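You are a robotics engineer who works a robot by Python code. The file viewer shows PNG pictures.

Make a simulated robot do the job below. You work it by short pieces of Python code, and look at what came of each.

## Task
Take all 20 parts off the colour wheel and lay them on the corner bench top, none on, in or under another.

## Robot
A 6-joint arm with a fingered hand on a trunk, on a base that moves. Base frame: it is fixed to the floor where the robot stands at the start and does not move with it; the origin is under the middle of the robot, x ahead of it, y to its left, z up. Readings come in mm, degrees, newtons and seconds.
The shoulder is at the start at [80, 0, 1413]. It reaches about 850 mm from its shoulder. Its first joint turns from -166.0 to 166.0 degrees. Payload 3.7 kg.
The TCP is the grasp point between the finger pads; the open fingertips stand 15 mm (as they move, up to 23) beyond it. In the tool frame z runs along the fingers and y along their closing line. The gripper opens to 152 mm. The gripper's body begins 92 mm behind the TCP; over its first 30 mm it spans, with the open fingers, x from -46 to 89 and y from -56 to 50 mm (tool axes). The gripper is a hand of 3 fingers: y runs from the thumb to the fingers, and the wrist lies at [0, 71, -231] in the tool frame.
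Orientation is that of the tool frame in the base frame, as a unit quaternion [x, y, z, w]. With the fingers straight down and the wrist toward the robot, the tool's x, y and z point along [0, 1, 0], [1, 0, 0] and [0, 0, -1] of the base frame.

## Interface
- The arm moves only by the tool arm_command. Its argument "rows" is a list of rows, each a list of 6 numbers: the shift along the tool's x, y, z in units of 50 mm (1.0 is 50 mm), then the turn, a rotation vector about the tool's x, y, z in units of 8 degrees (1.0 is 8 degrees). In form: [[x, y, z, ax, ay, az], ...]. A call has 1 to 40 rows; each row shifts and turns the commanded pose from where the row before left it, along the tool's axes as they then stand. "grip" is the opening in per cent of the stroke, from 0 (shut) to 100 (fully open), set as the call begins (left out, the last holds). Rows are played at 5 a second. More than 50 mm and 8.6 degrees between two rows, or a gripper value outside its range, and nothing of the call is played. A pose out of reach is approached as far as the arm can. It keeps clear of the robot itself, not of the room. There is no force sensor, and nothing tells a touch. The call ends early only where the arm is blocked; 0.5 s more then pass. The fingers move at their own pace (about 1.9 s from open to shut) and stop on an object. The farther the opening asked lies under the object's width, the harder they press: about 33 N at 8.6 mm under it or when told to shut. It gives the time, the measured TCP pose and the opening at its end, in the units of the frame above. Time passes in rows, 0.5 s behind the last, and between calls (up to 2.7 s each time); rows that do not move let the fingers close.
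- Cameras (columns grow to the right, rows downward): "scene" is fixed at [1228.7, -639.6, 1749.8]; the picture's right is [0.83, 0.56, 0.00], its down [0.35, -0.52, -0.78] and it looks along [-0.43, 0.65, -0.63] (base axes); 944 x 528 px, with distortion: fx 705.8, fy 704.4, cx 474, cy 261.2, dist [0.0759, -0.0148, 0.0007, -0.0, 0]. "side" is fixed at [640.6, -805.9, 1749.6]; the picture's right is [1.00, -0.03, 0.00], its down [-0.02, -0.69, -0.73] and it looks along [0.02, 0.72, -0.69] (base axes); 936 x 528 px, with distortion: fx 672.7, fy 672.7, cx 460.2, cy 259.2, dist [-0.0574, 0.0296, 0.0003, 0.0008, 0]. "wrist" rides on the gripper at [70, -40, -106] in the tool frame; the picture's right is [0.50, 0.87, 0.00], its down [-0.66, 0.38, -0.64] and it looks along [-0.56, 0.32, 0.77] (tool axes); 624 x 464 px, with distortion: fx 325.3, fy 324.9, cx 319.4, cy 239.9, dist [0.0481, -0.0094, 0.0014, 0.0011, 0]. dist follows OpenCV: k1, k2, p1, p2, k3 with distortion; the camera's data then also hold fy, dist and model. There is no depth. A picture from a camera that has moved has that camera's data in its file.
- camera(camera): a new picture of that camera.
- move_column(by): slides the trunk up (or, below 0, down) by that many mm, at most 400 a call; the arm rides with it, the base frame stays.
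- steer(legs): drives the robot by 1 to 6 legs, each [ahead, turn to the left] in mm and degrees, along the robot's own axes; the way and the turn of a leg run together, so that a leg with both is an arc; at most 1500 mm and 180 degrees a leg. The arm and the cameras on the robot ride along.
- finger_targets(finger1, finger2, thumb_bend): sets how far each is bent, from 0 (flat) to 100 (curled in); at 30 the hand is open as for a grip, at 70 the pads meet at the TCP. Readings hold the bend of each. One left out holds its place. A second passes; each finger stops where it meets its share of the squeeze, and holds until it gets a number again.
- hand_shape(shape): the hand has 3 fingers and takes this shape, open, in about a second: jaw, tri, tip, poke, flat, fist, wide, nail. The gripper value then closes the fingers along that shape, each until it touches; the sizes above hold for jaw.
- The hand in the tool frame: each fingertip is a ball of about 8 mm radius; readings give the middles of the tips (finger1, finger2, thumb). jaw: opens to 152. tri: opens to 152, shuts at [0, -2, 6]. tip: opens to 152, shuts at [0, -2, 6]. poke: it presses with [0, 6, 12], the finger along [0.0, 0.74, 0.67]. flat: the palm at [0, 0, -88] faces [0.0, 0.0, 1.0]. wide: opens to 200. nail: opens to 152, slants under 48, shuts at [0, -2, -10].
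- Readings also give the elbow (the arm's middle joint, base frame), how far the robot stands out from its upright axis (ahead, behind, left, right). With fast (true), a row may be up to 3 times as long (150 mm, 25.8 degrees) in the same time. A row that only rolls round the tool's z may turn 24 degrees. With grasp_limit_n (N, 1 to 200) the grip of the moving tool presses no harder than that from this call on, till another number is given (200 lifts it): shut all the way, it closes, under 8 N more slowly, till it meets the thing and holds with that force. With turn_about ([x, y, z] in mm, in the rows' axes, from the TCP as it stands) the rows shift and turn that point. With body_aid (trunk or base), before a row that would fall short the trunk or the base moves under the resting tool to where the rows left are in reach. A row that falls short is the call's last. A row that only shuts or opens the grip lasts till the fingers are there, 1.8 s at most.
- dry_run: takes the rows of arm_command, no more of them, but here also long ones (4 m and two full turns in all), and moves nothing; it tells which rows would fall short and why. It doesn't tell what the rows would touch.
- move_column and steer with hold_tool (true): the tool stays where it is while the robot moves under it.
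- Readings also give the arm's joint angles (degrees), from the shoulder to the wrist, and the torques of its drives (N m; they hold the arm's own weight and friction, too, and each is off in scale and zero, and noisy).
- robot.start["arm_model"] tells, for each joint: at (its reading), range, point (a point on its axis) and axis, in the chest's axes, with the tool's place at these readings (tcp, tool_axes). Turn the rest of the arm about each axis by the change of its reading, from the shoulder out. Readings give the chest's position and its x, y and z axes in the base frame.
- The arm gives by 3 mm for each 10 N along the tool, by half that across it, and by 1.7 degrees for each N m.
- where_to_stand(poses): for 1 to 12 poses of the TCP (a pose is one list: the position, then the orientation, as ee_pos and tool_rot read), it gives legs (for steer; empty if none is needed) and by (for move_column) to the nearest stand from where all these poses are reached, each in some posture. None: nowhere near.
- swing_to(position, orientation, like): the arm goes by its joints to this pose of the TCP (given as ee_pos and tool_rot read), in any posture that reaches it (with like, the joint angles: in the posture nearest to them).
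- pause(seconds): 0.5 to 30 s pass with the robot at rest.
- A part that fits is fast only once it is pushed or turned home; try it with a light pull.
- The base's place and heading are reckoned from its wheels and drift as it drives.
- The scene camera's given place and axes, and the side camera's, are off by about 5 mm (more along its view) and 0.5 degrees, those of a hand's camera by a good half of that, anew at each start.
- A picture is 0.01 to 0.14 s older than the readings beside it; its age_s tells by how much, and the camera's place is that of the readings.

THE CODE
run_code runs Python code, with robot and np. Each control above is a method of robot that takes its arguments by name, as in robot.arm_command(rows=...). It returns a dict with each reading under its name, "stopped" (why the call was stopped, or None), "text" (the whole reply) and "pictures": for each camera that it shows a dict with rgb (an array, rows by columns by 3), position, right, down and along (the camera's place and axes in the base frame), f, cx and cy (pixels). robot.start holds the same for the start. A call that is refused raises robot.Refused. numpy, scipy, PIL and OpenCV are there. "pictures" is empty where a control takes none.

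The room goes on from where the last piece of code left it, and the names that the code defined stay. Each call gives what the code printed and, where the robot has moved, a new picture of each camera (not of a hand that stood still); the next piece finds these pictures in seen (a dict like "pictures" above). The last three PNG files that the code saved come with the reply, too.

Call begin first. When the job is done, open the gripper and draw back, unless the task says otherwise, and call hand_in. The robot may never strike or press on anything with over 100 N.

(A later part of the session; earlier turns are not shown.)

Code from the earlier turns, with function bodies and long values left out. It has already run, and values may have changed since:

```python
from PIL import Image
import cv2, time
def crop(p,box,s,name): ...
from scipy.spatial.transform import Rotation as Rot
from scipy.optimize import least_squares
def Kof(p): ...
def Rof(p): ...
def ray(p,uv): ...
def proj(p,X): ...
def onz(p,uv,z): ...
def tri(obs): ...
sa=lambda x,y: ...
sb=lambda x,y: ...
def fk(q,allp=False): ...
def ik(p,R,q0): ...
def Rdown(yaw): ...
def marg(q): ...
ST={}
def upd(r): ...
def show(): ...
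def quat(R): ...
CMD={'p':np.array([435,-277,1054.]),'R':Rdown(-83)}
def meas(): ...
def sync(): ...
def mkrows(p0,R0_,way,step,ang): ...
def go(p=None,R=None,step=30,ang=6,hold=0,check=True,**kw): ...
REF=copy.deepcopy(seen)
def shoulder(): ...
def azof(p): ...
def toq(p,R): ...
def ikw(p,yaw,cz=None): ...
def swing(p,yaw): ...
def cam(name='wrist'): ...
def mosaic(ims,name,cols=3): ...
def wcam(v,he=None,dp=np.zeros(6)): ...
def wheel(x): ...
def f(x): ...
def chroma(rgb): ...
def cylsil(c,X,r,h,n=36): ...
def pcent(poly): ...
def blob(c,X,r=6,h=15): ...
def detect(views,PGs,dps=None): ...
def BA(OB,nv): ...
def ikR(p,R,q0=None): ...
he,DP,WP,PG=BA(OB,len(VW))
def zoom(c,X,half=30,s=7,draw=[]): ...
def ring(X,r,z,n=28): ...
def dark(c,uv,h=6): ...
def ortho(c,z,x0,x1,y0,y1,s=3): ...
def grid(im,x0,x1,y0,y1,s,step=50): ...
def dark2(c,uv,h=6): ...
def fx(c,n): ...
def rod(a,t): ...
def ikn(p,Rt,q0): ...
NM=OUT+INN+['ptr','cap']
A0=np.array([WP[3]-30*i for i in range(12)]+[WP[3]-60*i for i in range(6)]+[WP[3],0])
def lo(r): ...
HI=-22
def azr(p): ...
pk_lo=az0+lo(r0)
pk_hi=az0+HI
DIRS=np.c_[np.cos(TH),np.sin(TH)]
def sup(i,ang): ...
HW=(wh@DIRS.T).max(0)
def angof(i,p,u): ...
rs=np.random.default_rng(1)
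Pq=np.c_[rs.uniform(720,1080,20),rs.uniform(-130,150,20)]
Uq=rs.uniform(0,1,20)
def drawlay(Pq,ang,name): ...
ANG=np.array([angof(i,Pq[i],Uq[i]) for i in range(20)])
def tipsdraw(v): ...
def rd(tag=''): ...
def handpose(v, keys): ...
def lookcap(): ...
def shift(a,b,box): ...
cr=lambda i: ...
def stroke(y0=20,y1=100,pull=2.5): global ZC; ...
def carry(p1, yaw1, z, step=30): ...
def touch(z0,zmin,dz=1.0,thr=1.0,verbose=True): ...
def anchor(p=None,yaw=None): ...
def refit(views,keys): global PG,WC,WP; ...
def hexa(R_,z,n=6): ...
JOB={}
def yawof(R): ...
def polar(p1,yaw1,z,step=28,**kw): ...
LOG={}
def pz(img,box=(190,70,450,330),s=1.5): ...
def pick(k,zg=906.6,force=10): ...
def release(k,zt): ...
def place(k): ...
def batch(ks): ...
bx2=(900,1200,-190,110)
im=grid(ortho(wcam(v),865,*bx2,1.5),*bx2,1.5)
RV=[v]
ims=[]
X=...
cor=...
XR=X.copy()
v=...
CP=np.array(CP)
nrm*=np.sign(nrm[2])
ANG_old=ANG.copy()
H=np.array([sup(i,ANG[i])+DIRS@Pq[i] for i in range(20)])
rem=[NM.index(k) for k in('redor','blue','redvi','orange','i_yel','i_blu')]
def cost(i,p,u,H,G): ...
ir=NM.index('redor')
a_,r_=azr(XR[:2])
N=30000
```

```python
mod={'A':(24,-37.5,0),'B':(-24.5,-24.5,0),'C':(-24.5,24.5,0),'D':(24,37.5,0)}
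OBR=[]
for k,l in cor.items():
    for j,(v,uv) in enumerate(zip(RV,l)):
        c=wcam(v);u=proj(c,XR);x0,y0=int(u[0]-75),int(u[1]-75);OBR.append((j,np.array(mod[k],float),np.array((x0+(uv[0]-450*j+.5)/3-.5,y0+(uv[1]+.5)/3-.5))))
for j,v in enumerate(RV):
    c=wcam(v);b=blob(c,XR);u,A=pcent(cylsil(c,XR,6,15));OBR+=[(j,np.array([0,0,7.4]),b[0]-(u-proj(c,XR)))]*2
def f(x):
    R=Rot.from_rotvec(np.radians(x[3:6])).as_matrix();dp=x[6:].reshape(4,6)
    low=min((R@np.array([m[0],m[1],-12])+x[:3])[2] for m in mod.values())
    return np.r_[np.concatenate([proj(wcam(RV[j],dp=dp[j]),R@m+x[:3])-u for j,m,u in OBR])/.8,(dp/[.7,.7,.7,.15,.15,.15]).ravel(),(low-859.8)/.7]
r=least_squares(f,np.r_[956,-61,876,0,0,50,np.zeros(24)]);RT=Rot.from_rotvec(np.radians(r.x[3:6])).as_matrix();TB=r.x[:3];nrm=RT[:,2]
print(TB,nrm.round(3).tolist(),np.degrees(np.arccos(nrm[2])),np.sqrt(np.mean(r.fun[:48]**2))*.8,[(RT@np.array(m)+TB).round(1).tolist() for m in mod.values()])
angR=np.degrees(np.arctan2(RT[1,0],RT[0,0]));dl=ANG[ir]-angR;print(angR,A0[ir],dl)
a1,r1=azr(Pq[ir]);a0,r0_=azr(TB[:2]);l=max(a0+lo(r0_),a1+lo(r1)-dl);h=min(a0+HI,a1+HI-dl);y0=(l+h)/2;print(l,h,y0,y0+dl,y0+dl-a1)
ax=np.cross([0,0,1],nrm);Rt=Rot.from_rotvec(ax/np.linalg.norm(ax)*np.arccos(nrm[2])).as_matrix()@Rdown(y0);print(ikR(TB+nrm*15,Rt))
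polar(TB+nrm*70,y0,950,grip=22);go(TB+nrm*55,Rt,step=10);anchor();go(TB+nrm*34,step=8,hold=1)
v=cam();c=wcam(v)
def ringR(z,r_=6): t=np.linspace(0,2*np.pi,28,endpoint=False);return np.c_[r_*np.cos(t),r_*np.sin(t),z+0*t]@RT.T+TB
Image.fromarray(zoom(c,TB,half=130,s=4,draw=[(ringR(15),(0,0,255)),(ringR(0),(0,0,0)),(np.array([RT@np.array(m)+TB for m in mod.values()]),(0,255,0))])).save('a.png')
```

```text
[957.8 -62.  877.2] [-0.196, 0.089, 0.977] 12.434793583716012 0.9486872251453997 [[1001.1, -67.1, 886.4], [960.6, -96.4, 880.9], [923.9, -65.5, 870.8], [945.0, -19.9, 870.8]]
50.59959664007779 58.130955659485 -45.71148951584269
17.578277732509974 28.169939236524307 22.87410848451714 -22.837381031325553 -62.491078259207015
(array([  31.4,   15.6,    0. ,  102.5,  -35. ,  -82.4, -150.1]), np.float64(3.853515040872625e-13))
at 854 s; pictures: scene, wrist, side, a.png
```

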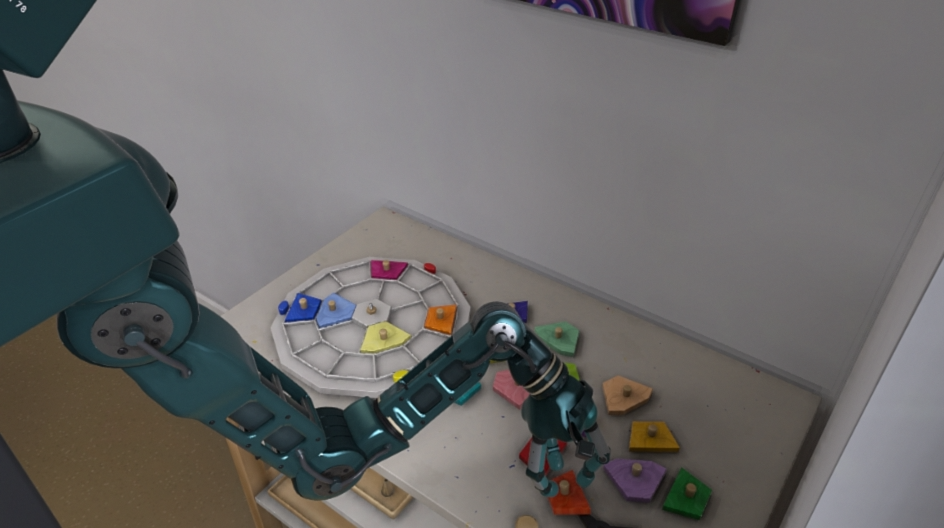

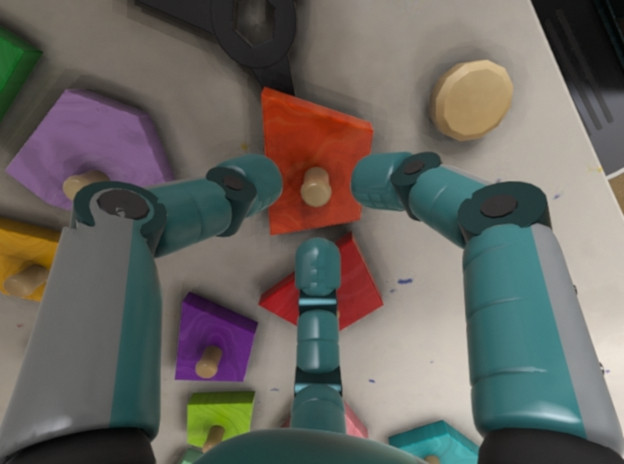

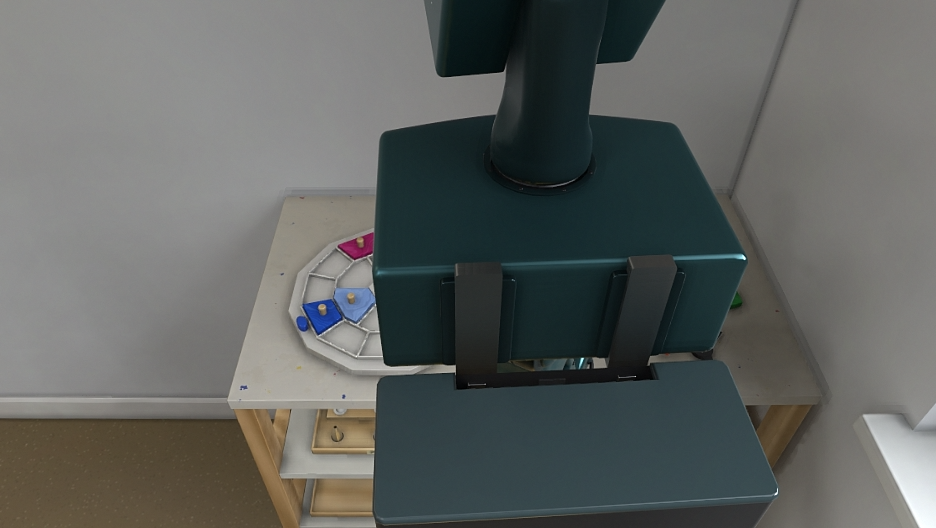

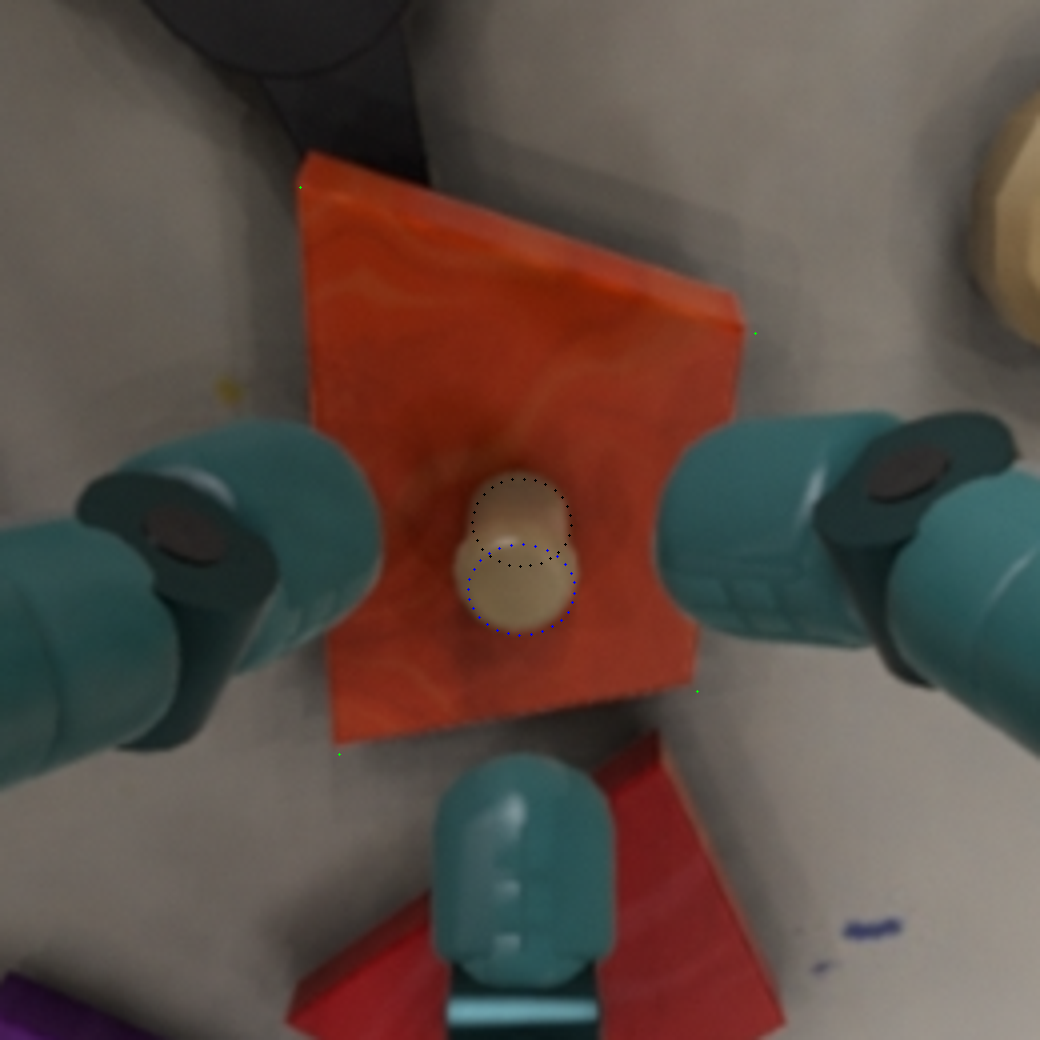

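```python
TB2=TB+np.array([.5,-.3,0])
go(TB2+nrm*21,step=5);go(TB2+nrm*15.5,step=2.5);rd('down')
go(grip=0,grasp_limit_n=10,hold=4,check=False);rd('shut');L=LOG['redor'];L['shut']=cam()['rgb']
go(CMD['p']+[0,0,22],step=4);rd('up');L['up']=cam()['rgb']
go([CMD['p'][0],CMD['p'][1],945],y0,step=8,ang=3)
JOB['redor']=(y0,Pq[ir].copy(),y0+dl)
polar(JOB['redor'][1],JOB['redor'][2],935);rd()
mosaic([pz(L['shut'],s=2),pz(L['up'],s=2)],'a.png',2)
```

```text
down cmd [955.3 -61.  892.4] err [-0.2  0.9  1.5] rot [ 0.1 -0.2  0.1] open 33.0 tq [1.32, 8.93, -0.13, 4.28, -0.65, 0.55, -0.12] q [31.9, 16.3, 0.0, 101.7, -34.8, -81.9, -150.2]
shut cmd [955.3 -61.  892.4] err [ 0.7 -0.8  1. ] rot [ 0.1 -0.1 -0.1] open 10.6 tq [0.3, 9.72, -0.06, 4.75, -0.72, 0.64, -0.01] q [31.9, 16.2, 0.0, 101.6, -34.8, -81.8, -150.2]
up cmd [955.3 -61.  914.4] err [-0.6 -0.5 -0.5] rot [ 0.1 -0.1 -0.1] open 10.7 tq [0.41, 10.75, 0.06, 4.98, -0.75, 0.59, 0.03] q [31.9, 17.6, 0.0, 104.5, -34.6, -85.4, -152.7]
 cmd [1115.9  -35.4  935. ] err [ 0.5  0.5 -0.3] rot [0.3 0.  0.2] open 9.5 tq [-0.04, 16.29, -0.31, 5.48, -0.77, 0.31, 0.03] q [48.3, 50.0, 0.0, 52.9, -36.7, -86.7, -114.3]
at 864 s; pictures: scene, wrist, side, a.png
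```

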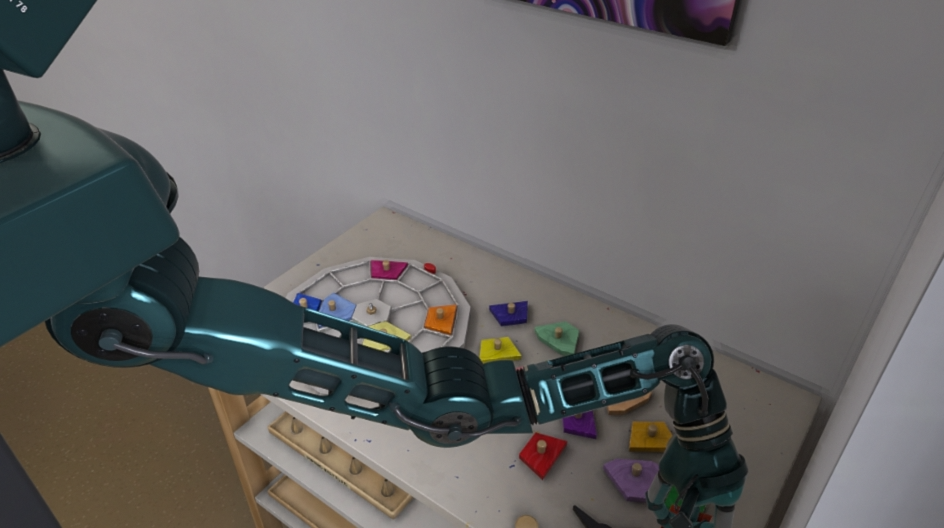

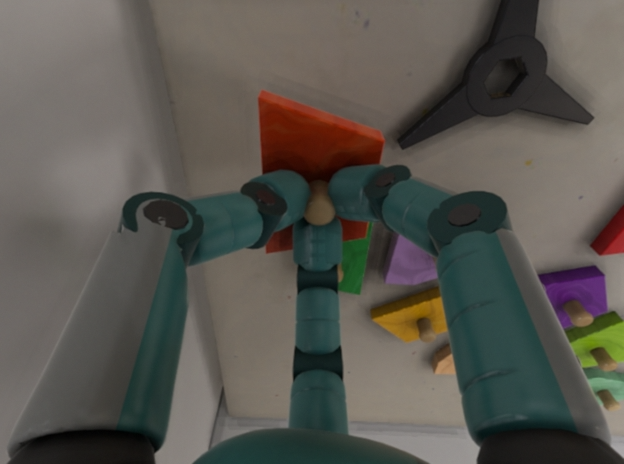

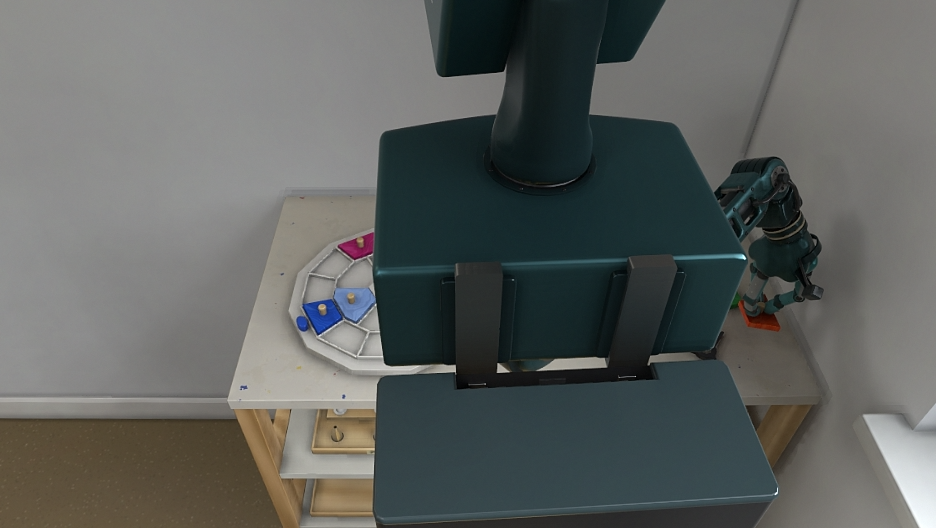

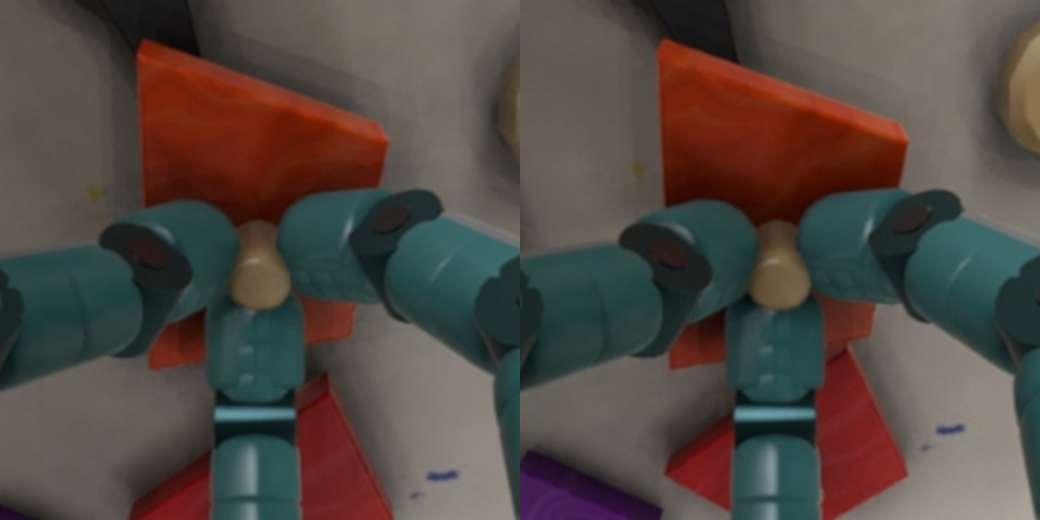

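```python
go([*JOB['redor'][1],908],step=10);zt=touch(891,885,dz=1,thr=.9);release('redor',zt)
for k in ('blue','redvi','orange','i_yel','i_blu'):
    i=NM.index(k);dl=ANG[i]-A0[i];a1,r1=azr(Pq[i]);a0,r0_=azr(PG[k][:2])
    l=max(a0+lo(r0_),a1+lo(r1)-dl);h=min(a0+HI,a1+HI-dl);y0=(l+h)/2;JOB[k]=(y0,Pq[i].copy(),y0+dl);print(k,round(y0-a0),round(y0+dl-a1),round(y0+dl))
def hover(k): polar(JOB[k][1],JOB[k][2],950);LOG[k]['carry']=cam()['rgb'];assert 5<ST['opening']<16
def setdown(k):
    p=JOB[k][1];go([*p,910],step=12);t=ST['joint torques'][1]
    for z in (900,896,893):
        go([*p,z],step=4,check=False)
        if t-ST['joint torques'][1]>2.0 and meas()[0][2]-z>1.5: go([*p,940],step=10);raise RuntimeError('early touch at %s'%z)
    base=[ST['joint torques'][1]];r_=azr(p)[1]
    for z in (890,888.5,887.5,886.5,885.5):
        go([*p,z],step=2,check=False);tq=ST['joint torques'][1]
        if np.median(base)-tq>.9*max(1,r_/400):
            if z>889: go([*p,940],step=10);raise RuntimeError('early touch at %s'%z)
            break
        base.append(tq)
    print('  set down at',z,meas()[0]-CMD['p']);release(k,z)
pick('blue');hover('blue')
Image.fromarray(LOG['redor']['after']['rgb']).save('a.png')
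```

```text
touch [(893.0, 17.02, 0.9), (892.0, 17.48, 1.4), (891.0, 17.13, -0.3), (890.0, 16.79, 0.8), (889.0, 17.34, -0.7), (888.0, 16.86, -1.4), (887.0, 17.26, -0.5), (886.0, 14.74, 1.0)]
blue -28 -71 -38
redvi -50 -24 31
orange -40 -30 36
i_yel -31 -41 31
i_blu -54 -30 56
blue off None tq 11.49 11.25 12.14 open 6.3 6.3 centre [-0.   0.4  5.7]
at 903 s; pictures: scene, wrist, side, a.png
```

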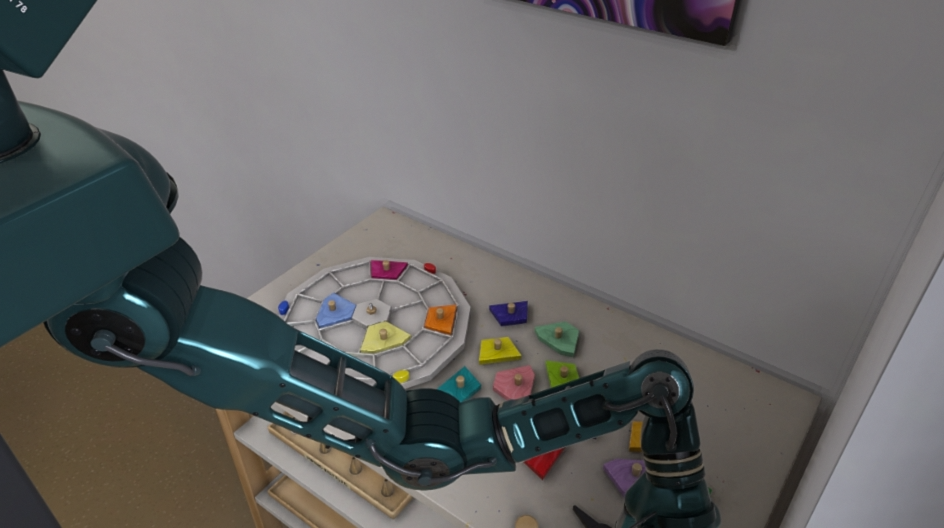

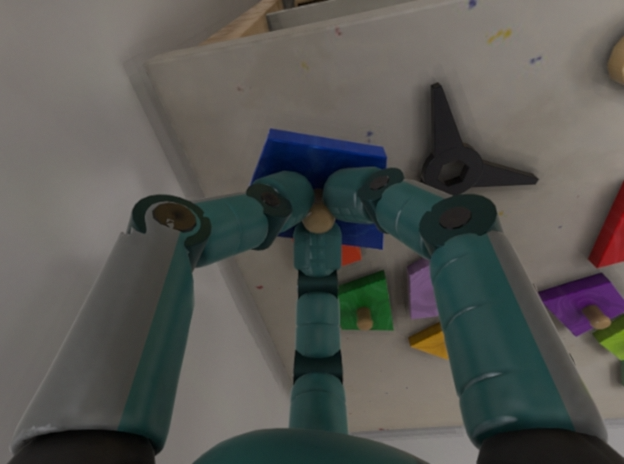

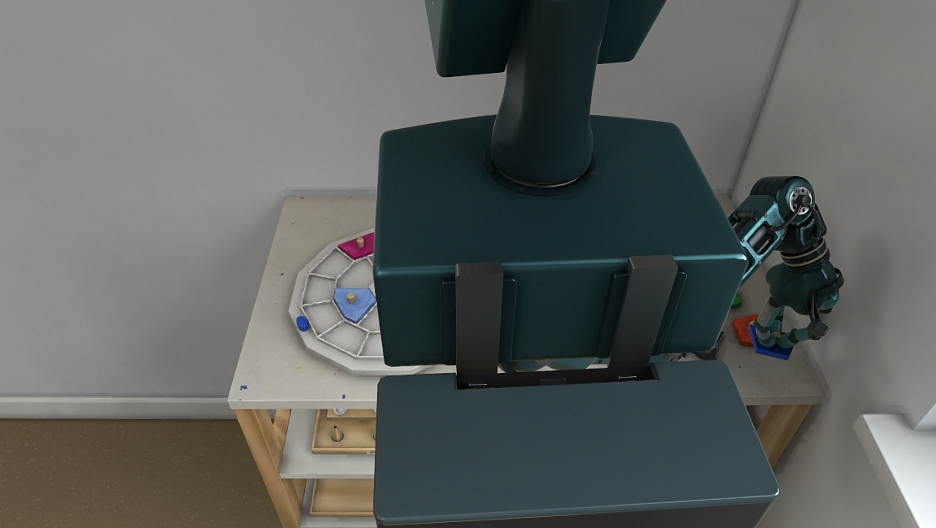

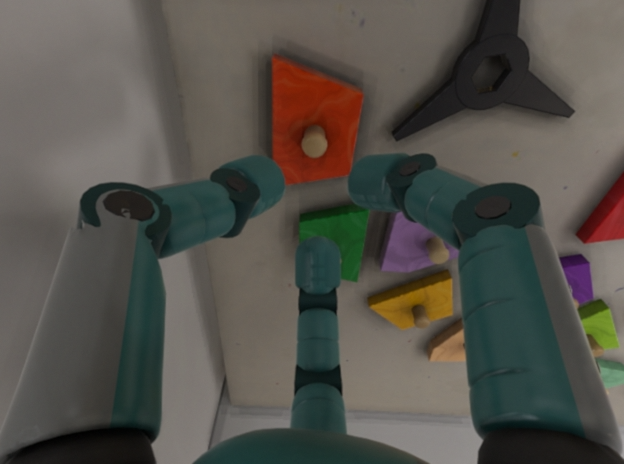

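```python
setdown('blue');pick('redvi');hover('redvi')
Image.fromarray(LOG['blue']['after']['rgb']).save('a.png')
```

```text
set down at 885.5 [-0.5 -0.   2. ]
redvi off [0.4 0.7] tq 16.77 17.71 17.97 open 8.6 8.6 centre [ 0.3 -0.1  6.1]
at 939 s; pictures: scene, wrist, side, a.png
```

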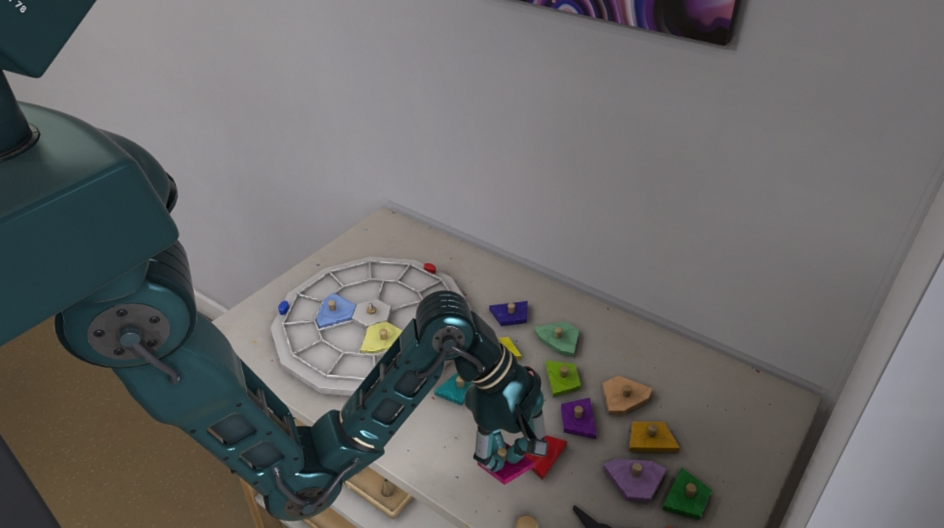

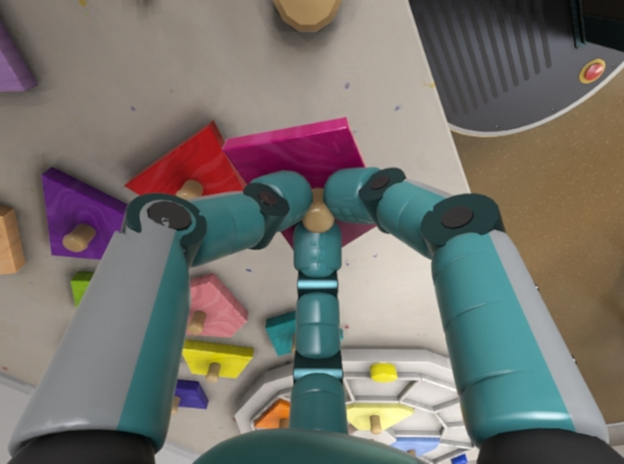

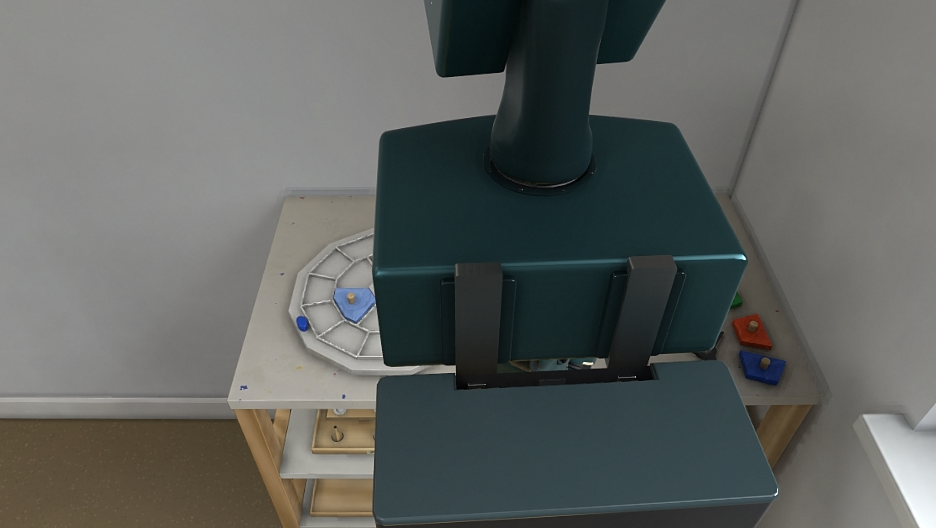

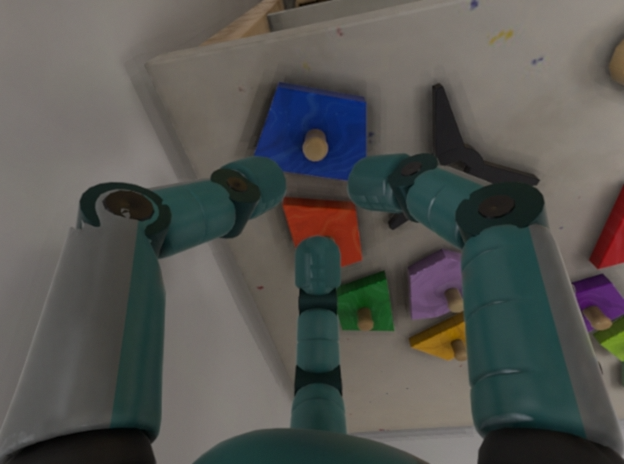

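```python
setdown('redvi');pick('i_yel');hover('i_yel')
Image.fromarray(LOG['redvi']['after']['rgb']).save('a.png')
```

```text
set down at 885.5 [0.1 0.1 1.6]
i_yel off None tq 10.63 9.44 10.11 open 9.5 9.5 centre [-0.4  0.4  5. ]
at 966 s; pictures: scene, wrist, side, a.png
```

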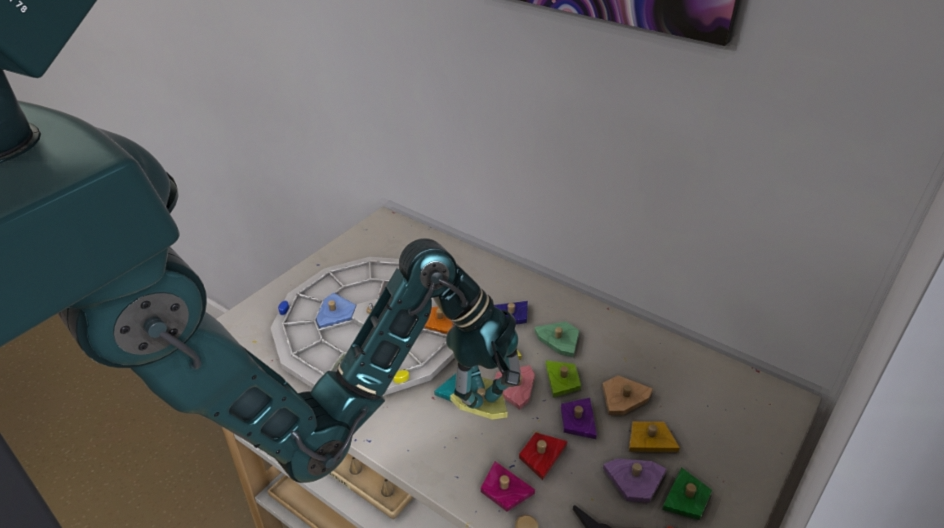

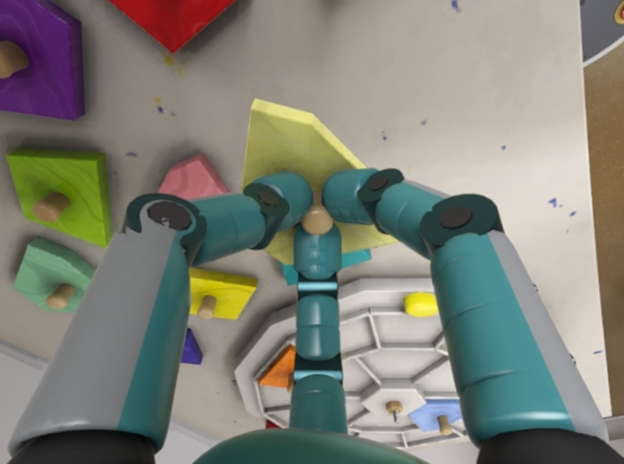

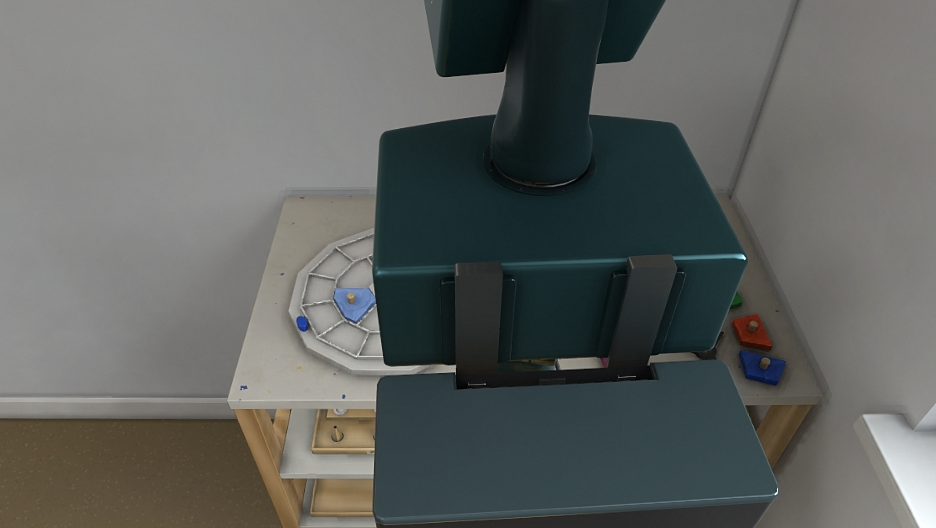

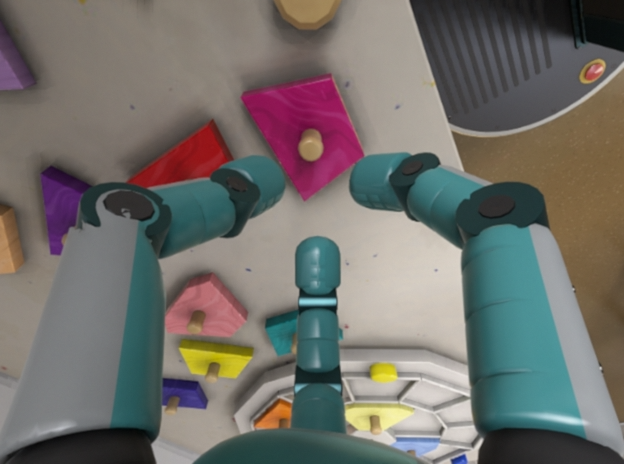

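```python
setdown('i_yel');pick('orange');hover('orange');rd();print(ST['elbow'])
Image.fromarray(LOG['i_yel']['after']['rgb']).save('a.png')
```

```text
set down at 886.5 [-1.3  0.7  0. ]
orange off [0.3 0.4] tq 13.43 12.98 13.76 open 11.4 11.4 centre [-0.1  0.1  4.9]
 cmd [ 801.6 -121.6  950. ] err [ 0.4 -0.4 -0.8] rot [ 0.1  0.1 -0. ] open 11.2 tq [0.18, 6.84, -0.39, 3.94, -0.48, 0.56, 0.02] q [21.3, 4.2, 0.0, 137.4, -23.8, -106.4, -156.9]
[689.5, -348.2, 994.2]
at 993 s; pictures: scene, wrist, side, a.png
```

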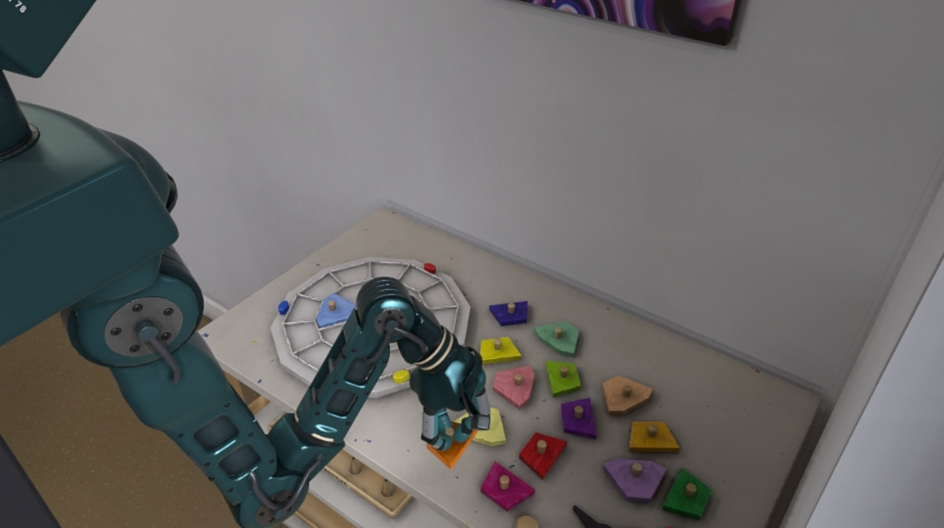

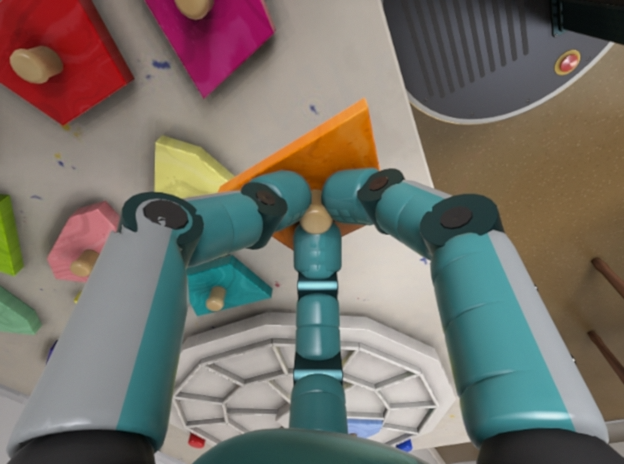

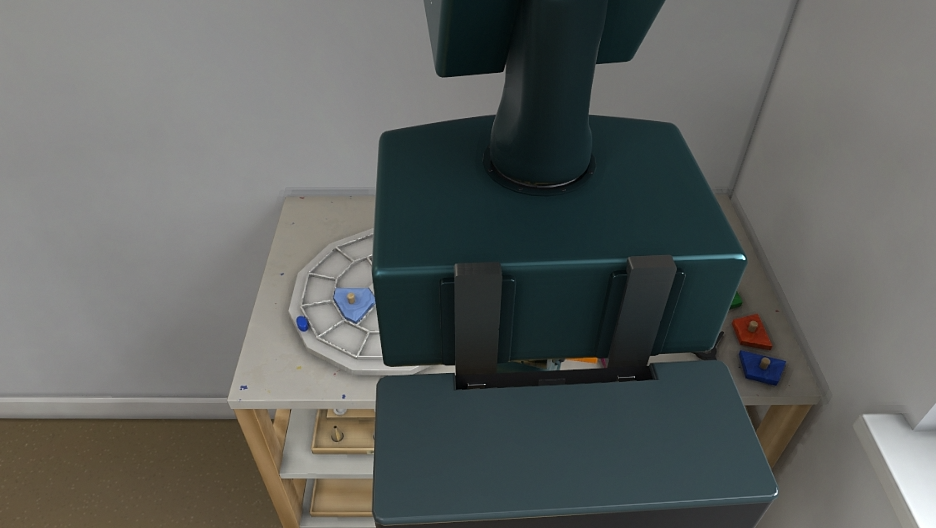

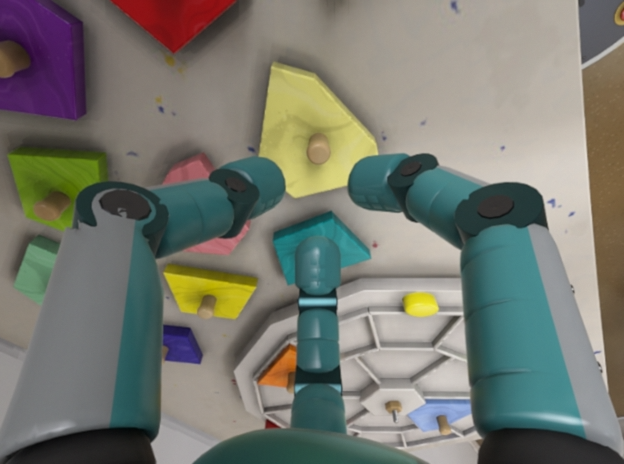

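```python
d=robot.dry_run(rows=[[0,0,.65,0,0,0],[0,0,.65,0,0,0]]);print(d['text'][:400])
setdown('orange');pick('i_blu');hover('i_blu');rd()
Image.fromarray(LOG['orange']['after']['rgb']).save('a.png')
```

```text
every row is in reach
fingertips at the last pose, as now bent (base frame): [[803.0, -133.0, 880.0], [791.0, -117.0, 880.0], [811.0, -114.0, 880.0]]
  set down at 885.5 [ 0.  -0.2  1.7]
i_blu off None tq 12.86 12.27 12.78 open 8.8 9.0 centre [-0.2  0.2  5.4]
 cmd [697.4 -94.9 950. ] err [-0.3 -0.7 -1. ] rot [-0.2  0.1  0.2] open 8.8 tq [0.4, 6.05, -0.28, 4.03, -0.39, 0.56, -0.05] q [1.2, 4.4, 0.0, 137.4, -23.7, -106.6, -157.4]
at 1022 s; pictures: scene, wrist, side, a.png
```

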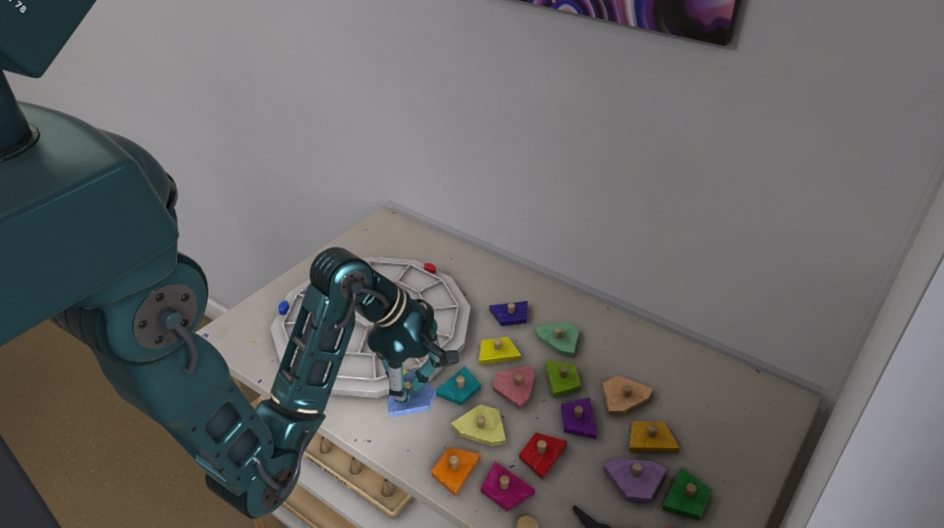

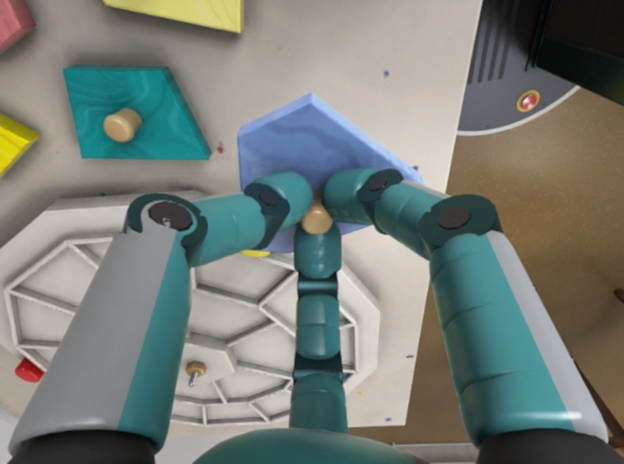

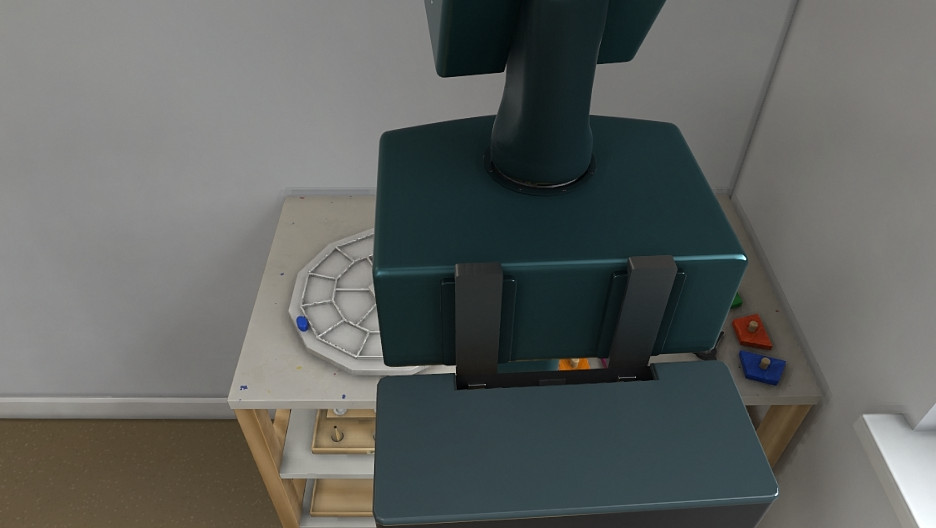

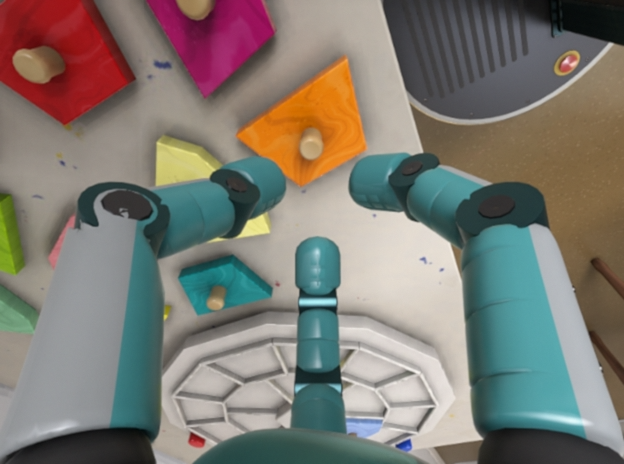

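```python
setdown('i_blu')
polar([740,40],45,975);upd(robot.move_column(by=90));anchor([740,40,1065],45);go(grip=100,hold=8)
FV=[]
for p_,y_ in (([790,-20],35),([900,-90],15),([1060,-110],-10),([1040,20],5),([900,110],25),([800,130],45),([560,30],65)):
    polar(p_,y_,1050);FV.append(cam())
mosaic([v['rgb'] for v in FV[:6]],'a.png',3)
Image.fromarray(FV[6]['rgb']).resize((936,696),Image.BICUBIC).save('b.png')
polar([330,-140],105,1060)
```

```text
set down at 885.5 [-0.8 -0.   1.4]
re-anchor [ 1.2  0.5 -2.3]
at 1059 s; pictures: scene, wrist, side, a.png, b.png
```

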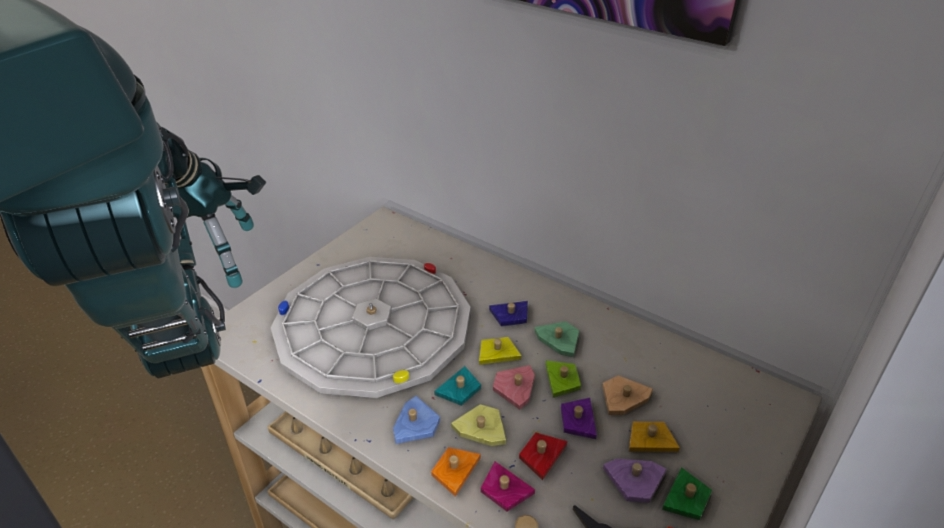

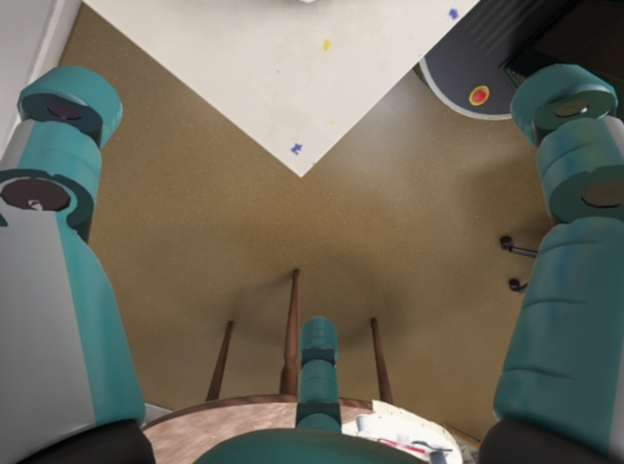

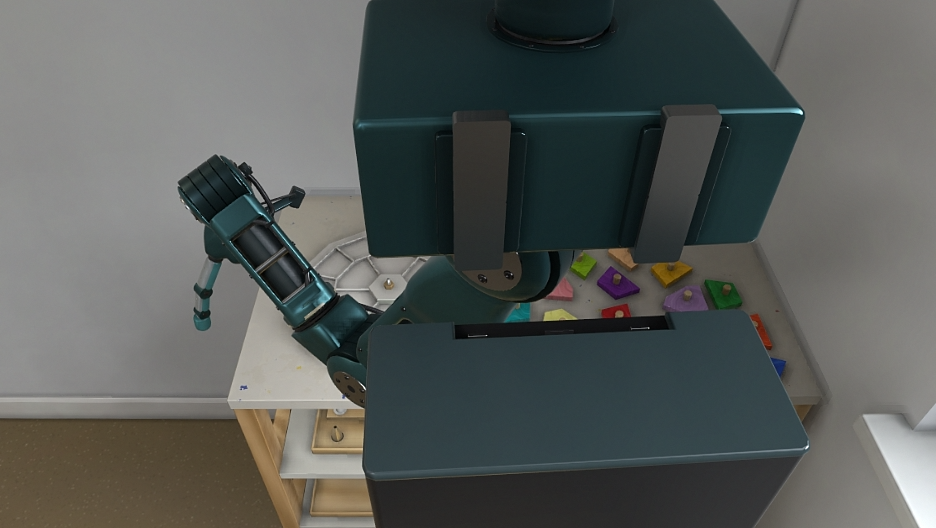

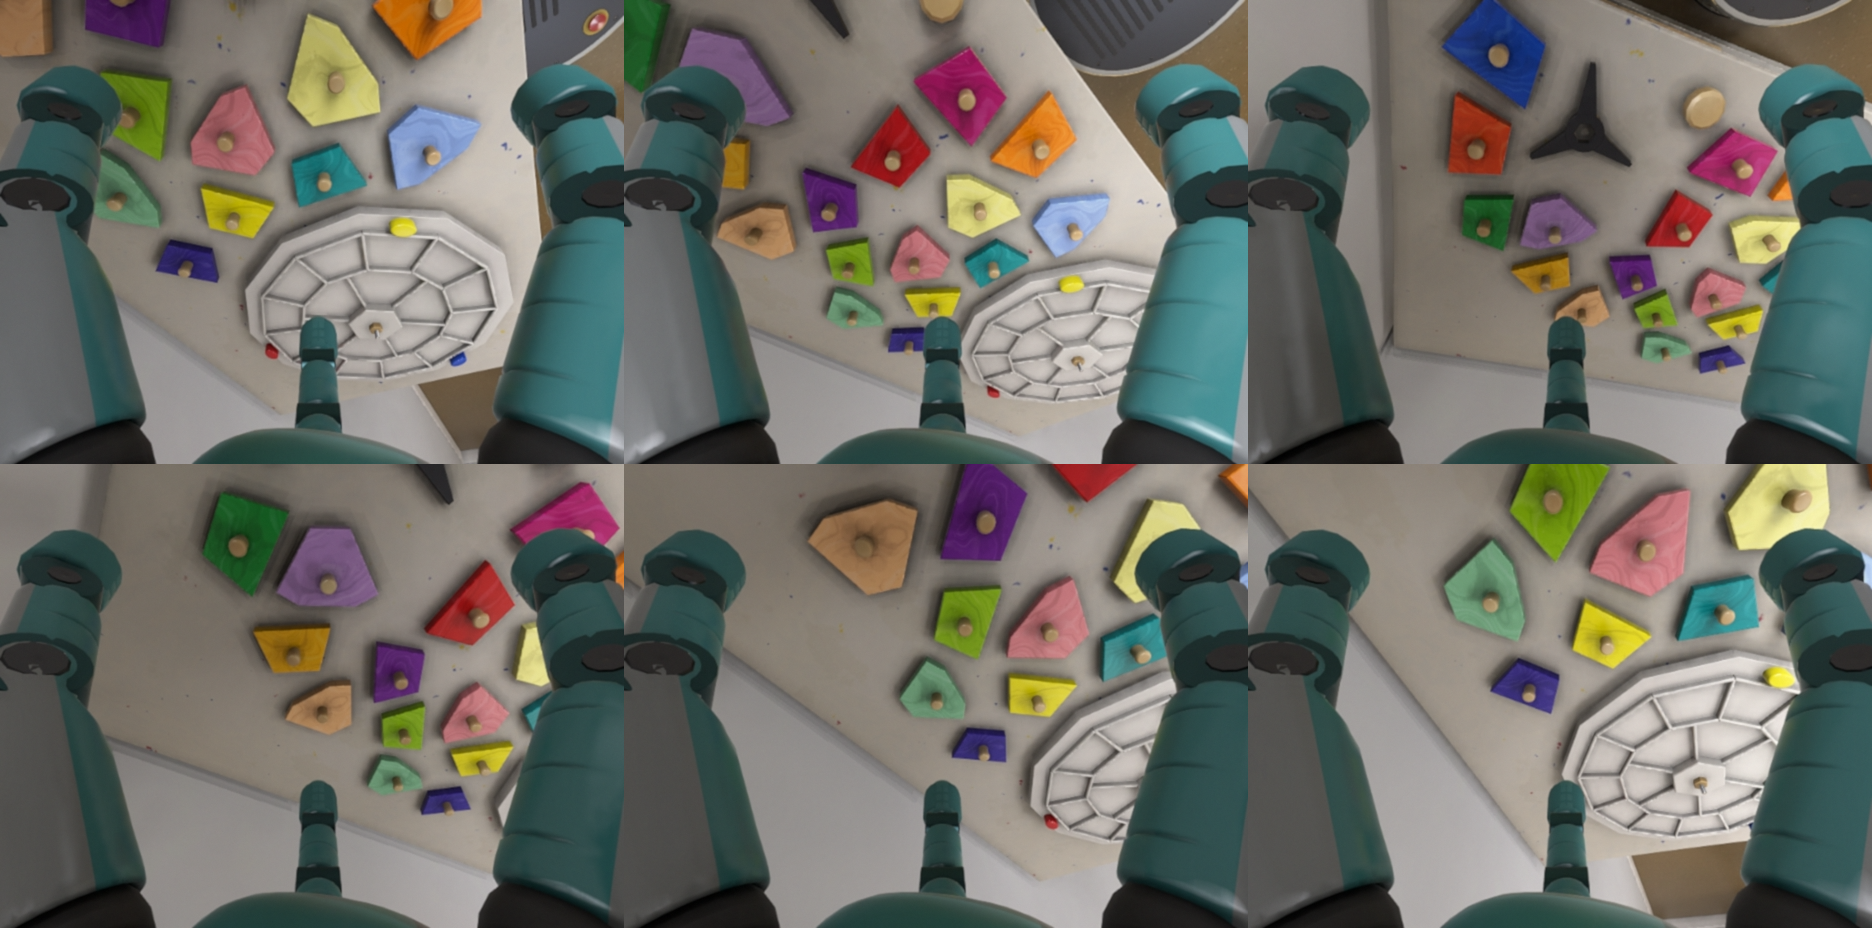

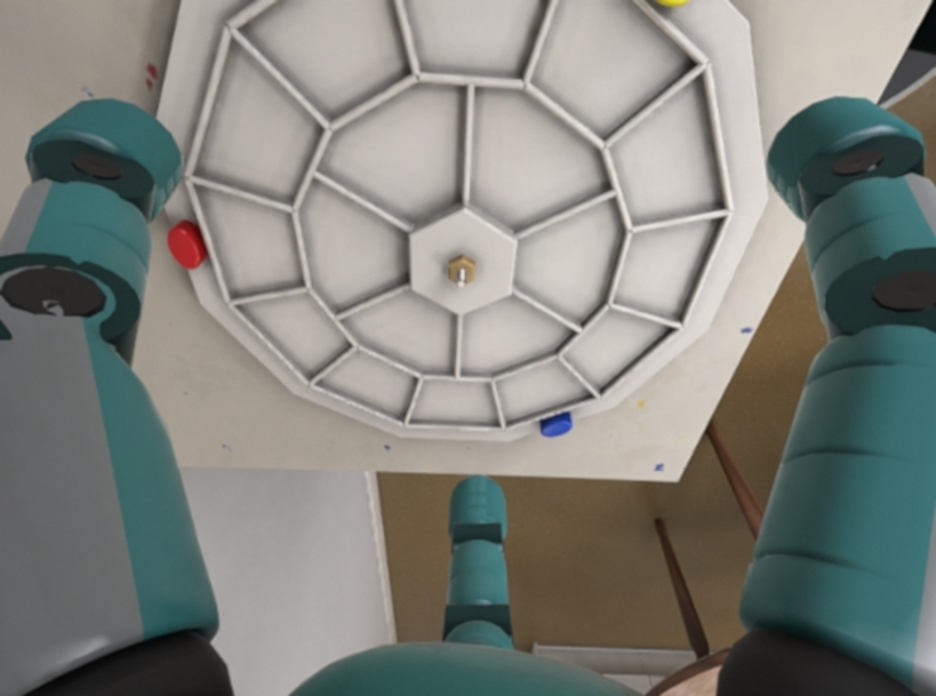

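```python
s0=seen['scene']['rgb'];upd(robot.pause(seconds=30))
polar([1060,-110],-10,1050,step=35);v=cam()
polar([330,-140],105,1060,step=35);s1=cam('scene')['rgb']
d=np.abs(cv2.GaussianBlur(s0,(0,0),1.2).astype(int)-cv2.GaussianBlur(s1,(0,0),1.2)).max(2)[250:,270:800];print('scene change',d.max(),(d>30).sum())
print('wheel shift px',shift(REF['scene']['rgb'],s1,(385,372,420,398)))
mosaic([FV[2]['rgb'],v['rgb']],'a.png',2);show()
```

```text
scene change 6 0
wheel shift px [-0.6200000047683716, 0.6600000262260437]
{'time_s': 1102.6, 'ee_pos': [328.7, -140.7, 1060.3], 'tool_rot': [0.991, 0.13, 0.002, 0.001], 'opening': 151.1, 'bend': [30.0, 30.0, 30.0], 'joint angles': [-54.7, 24.4, 0.0, 111.6, -27.5, -103.5, -150.4], 'robot x, y, heading': [681.9, -479.8, 94.3], 'chest position': [678.2, -482.2, 1424.4], 'stands out': [463.0, 268.0, 399.0, 304.0]}
at 1103 s; pictures: scene, wrist, side, a.png
```

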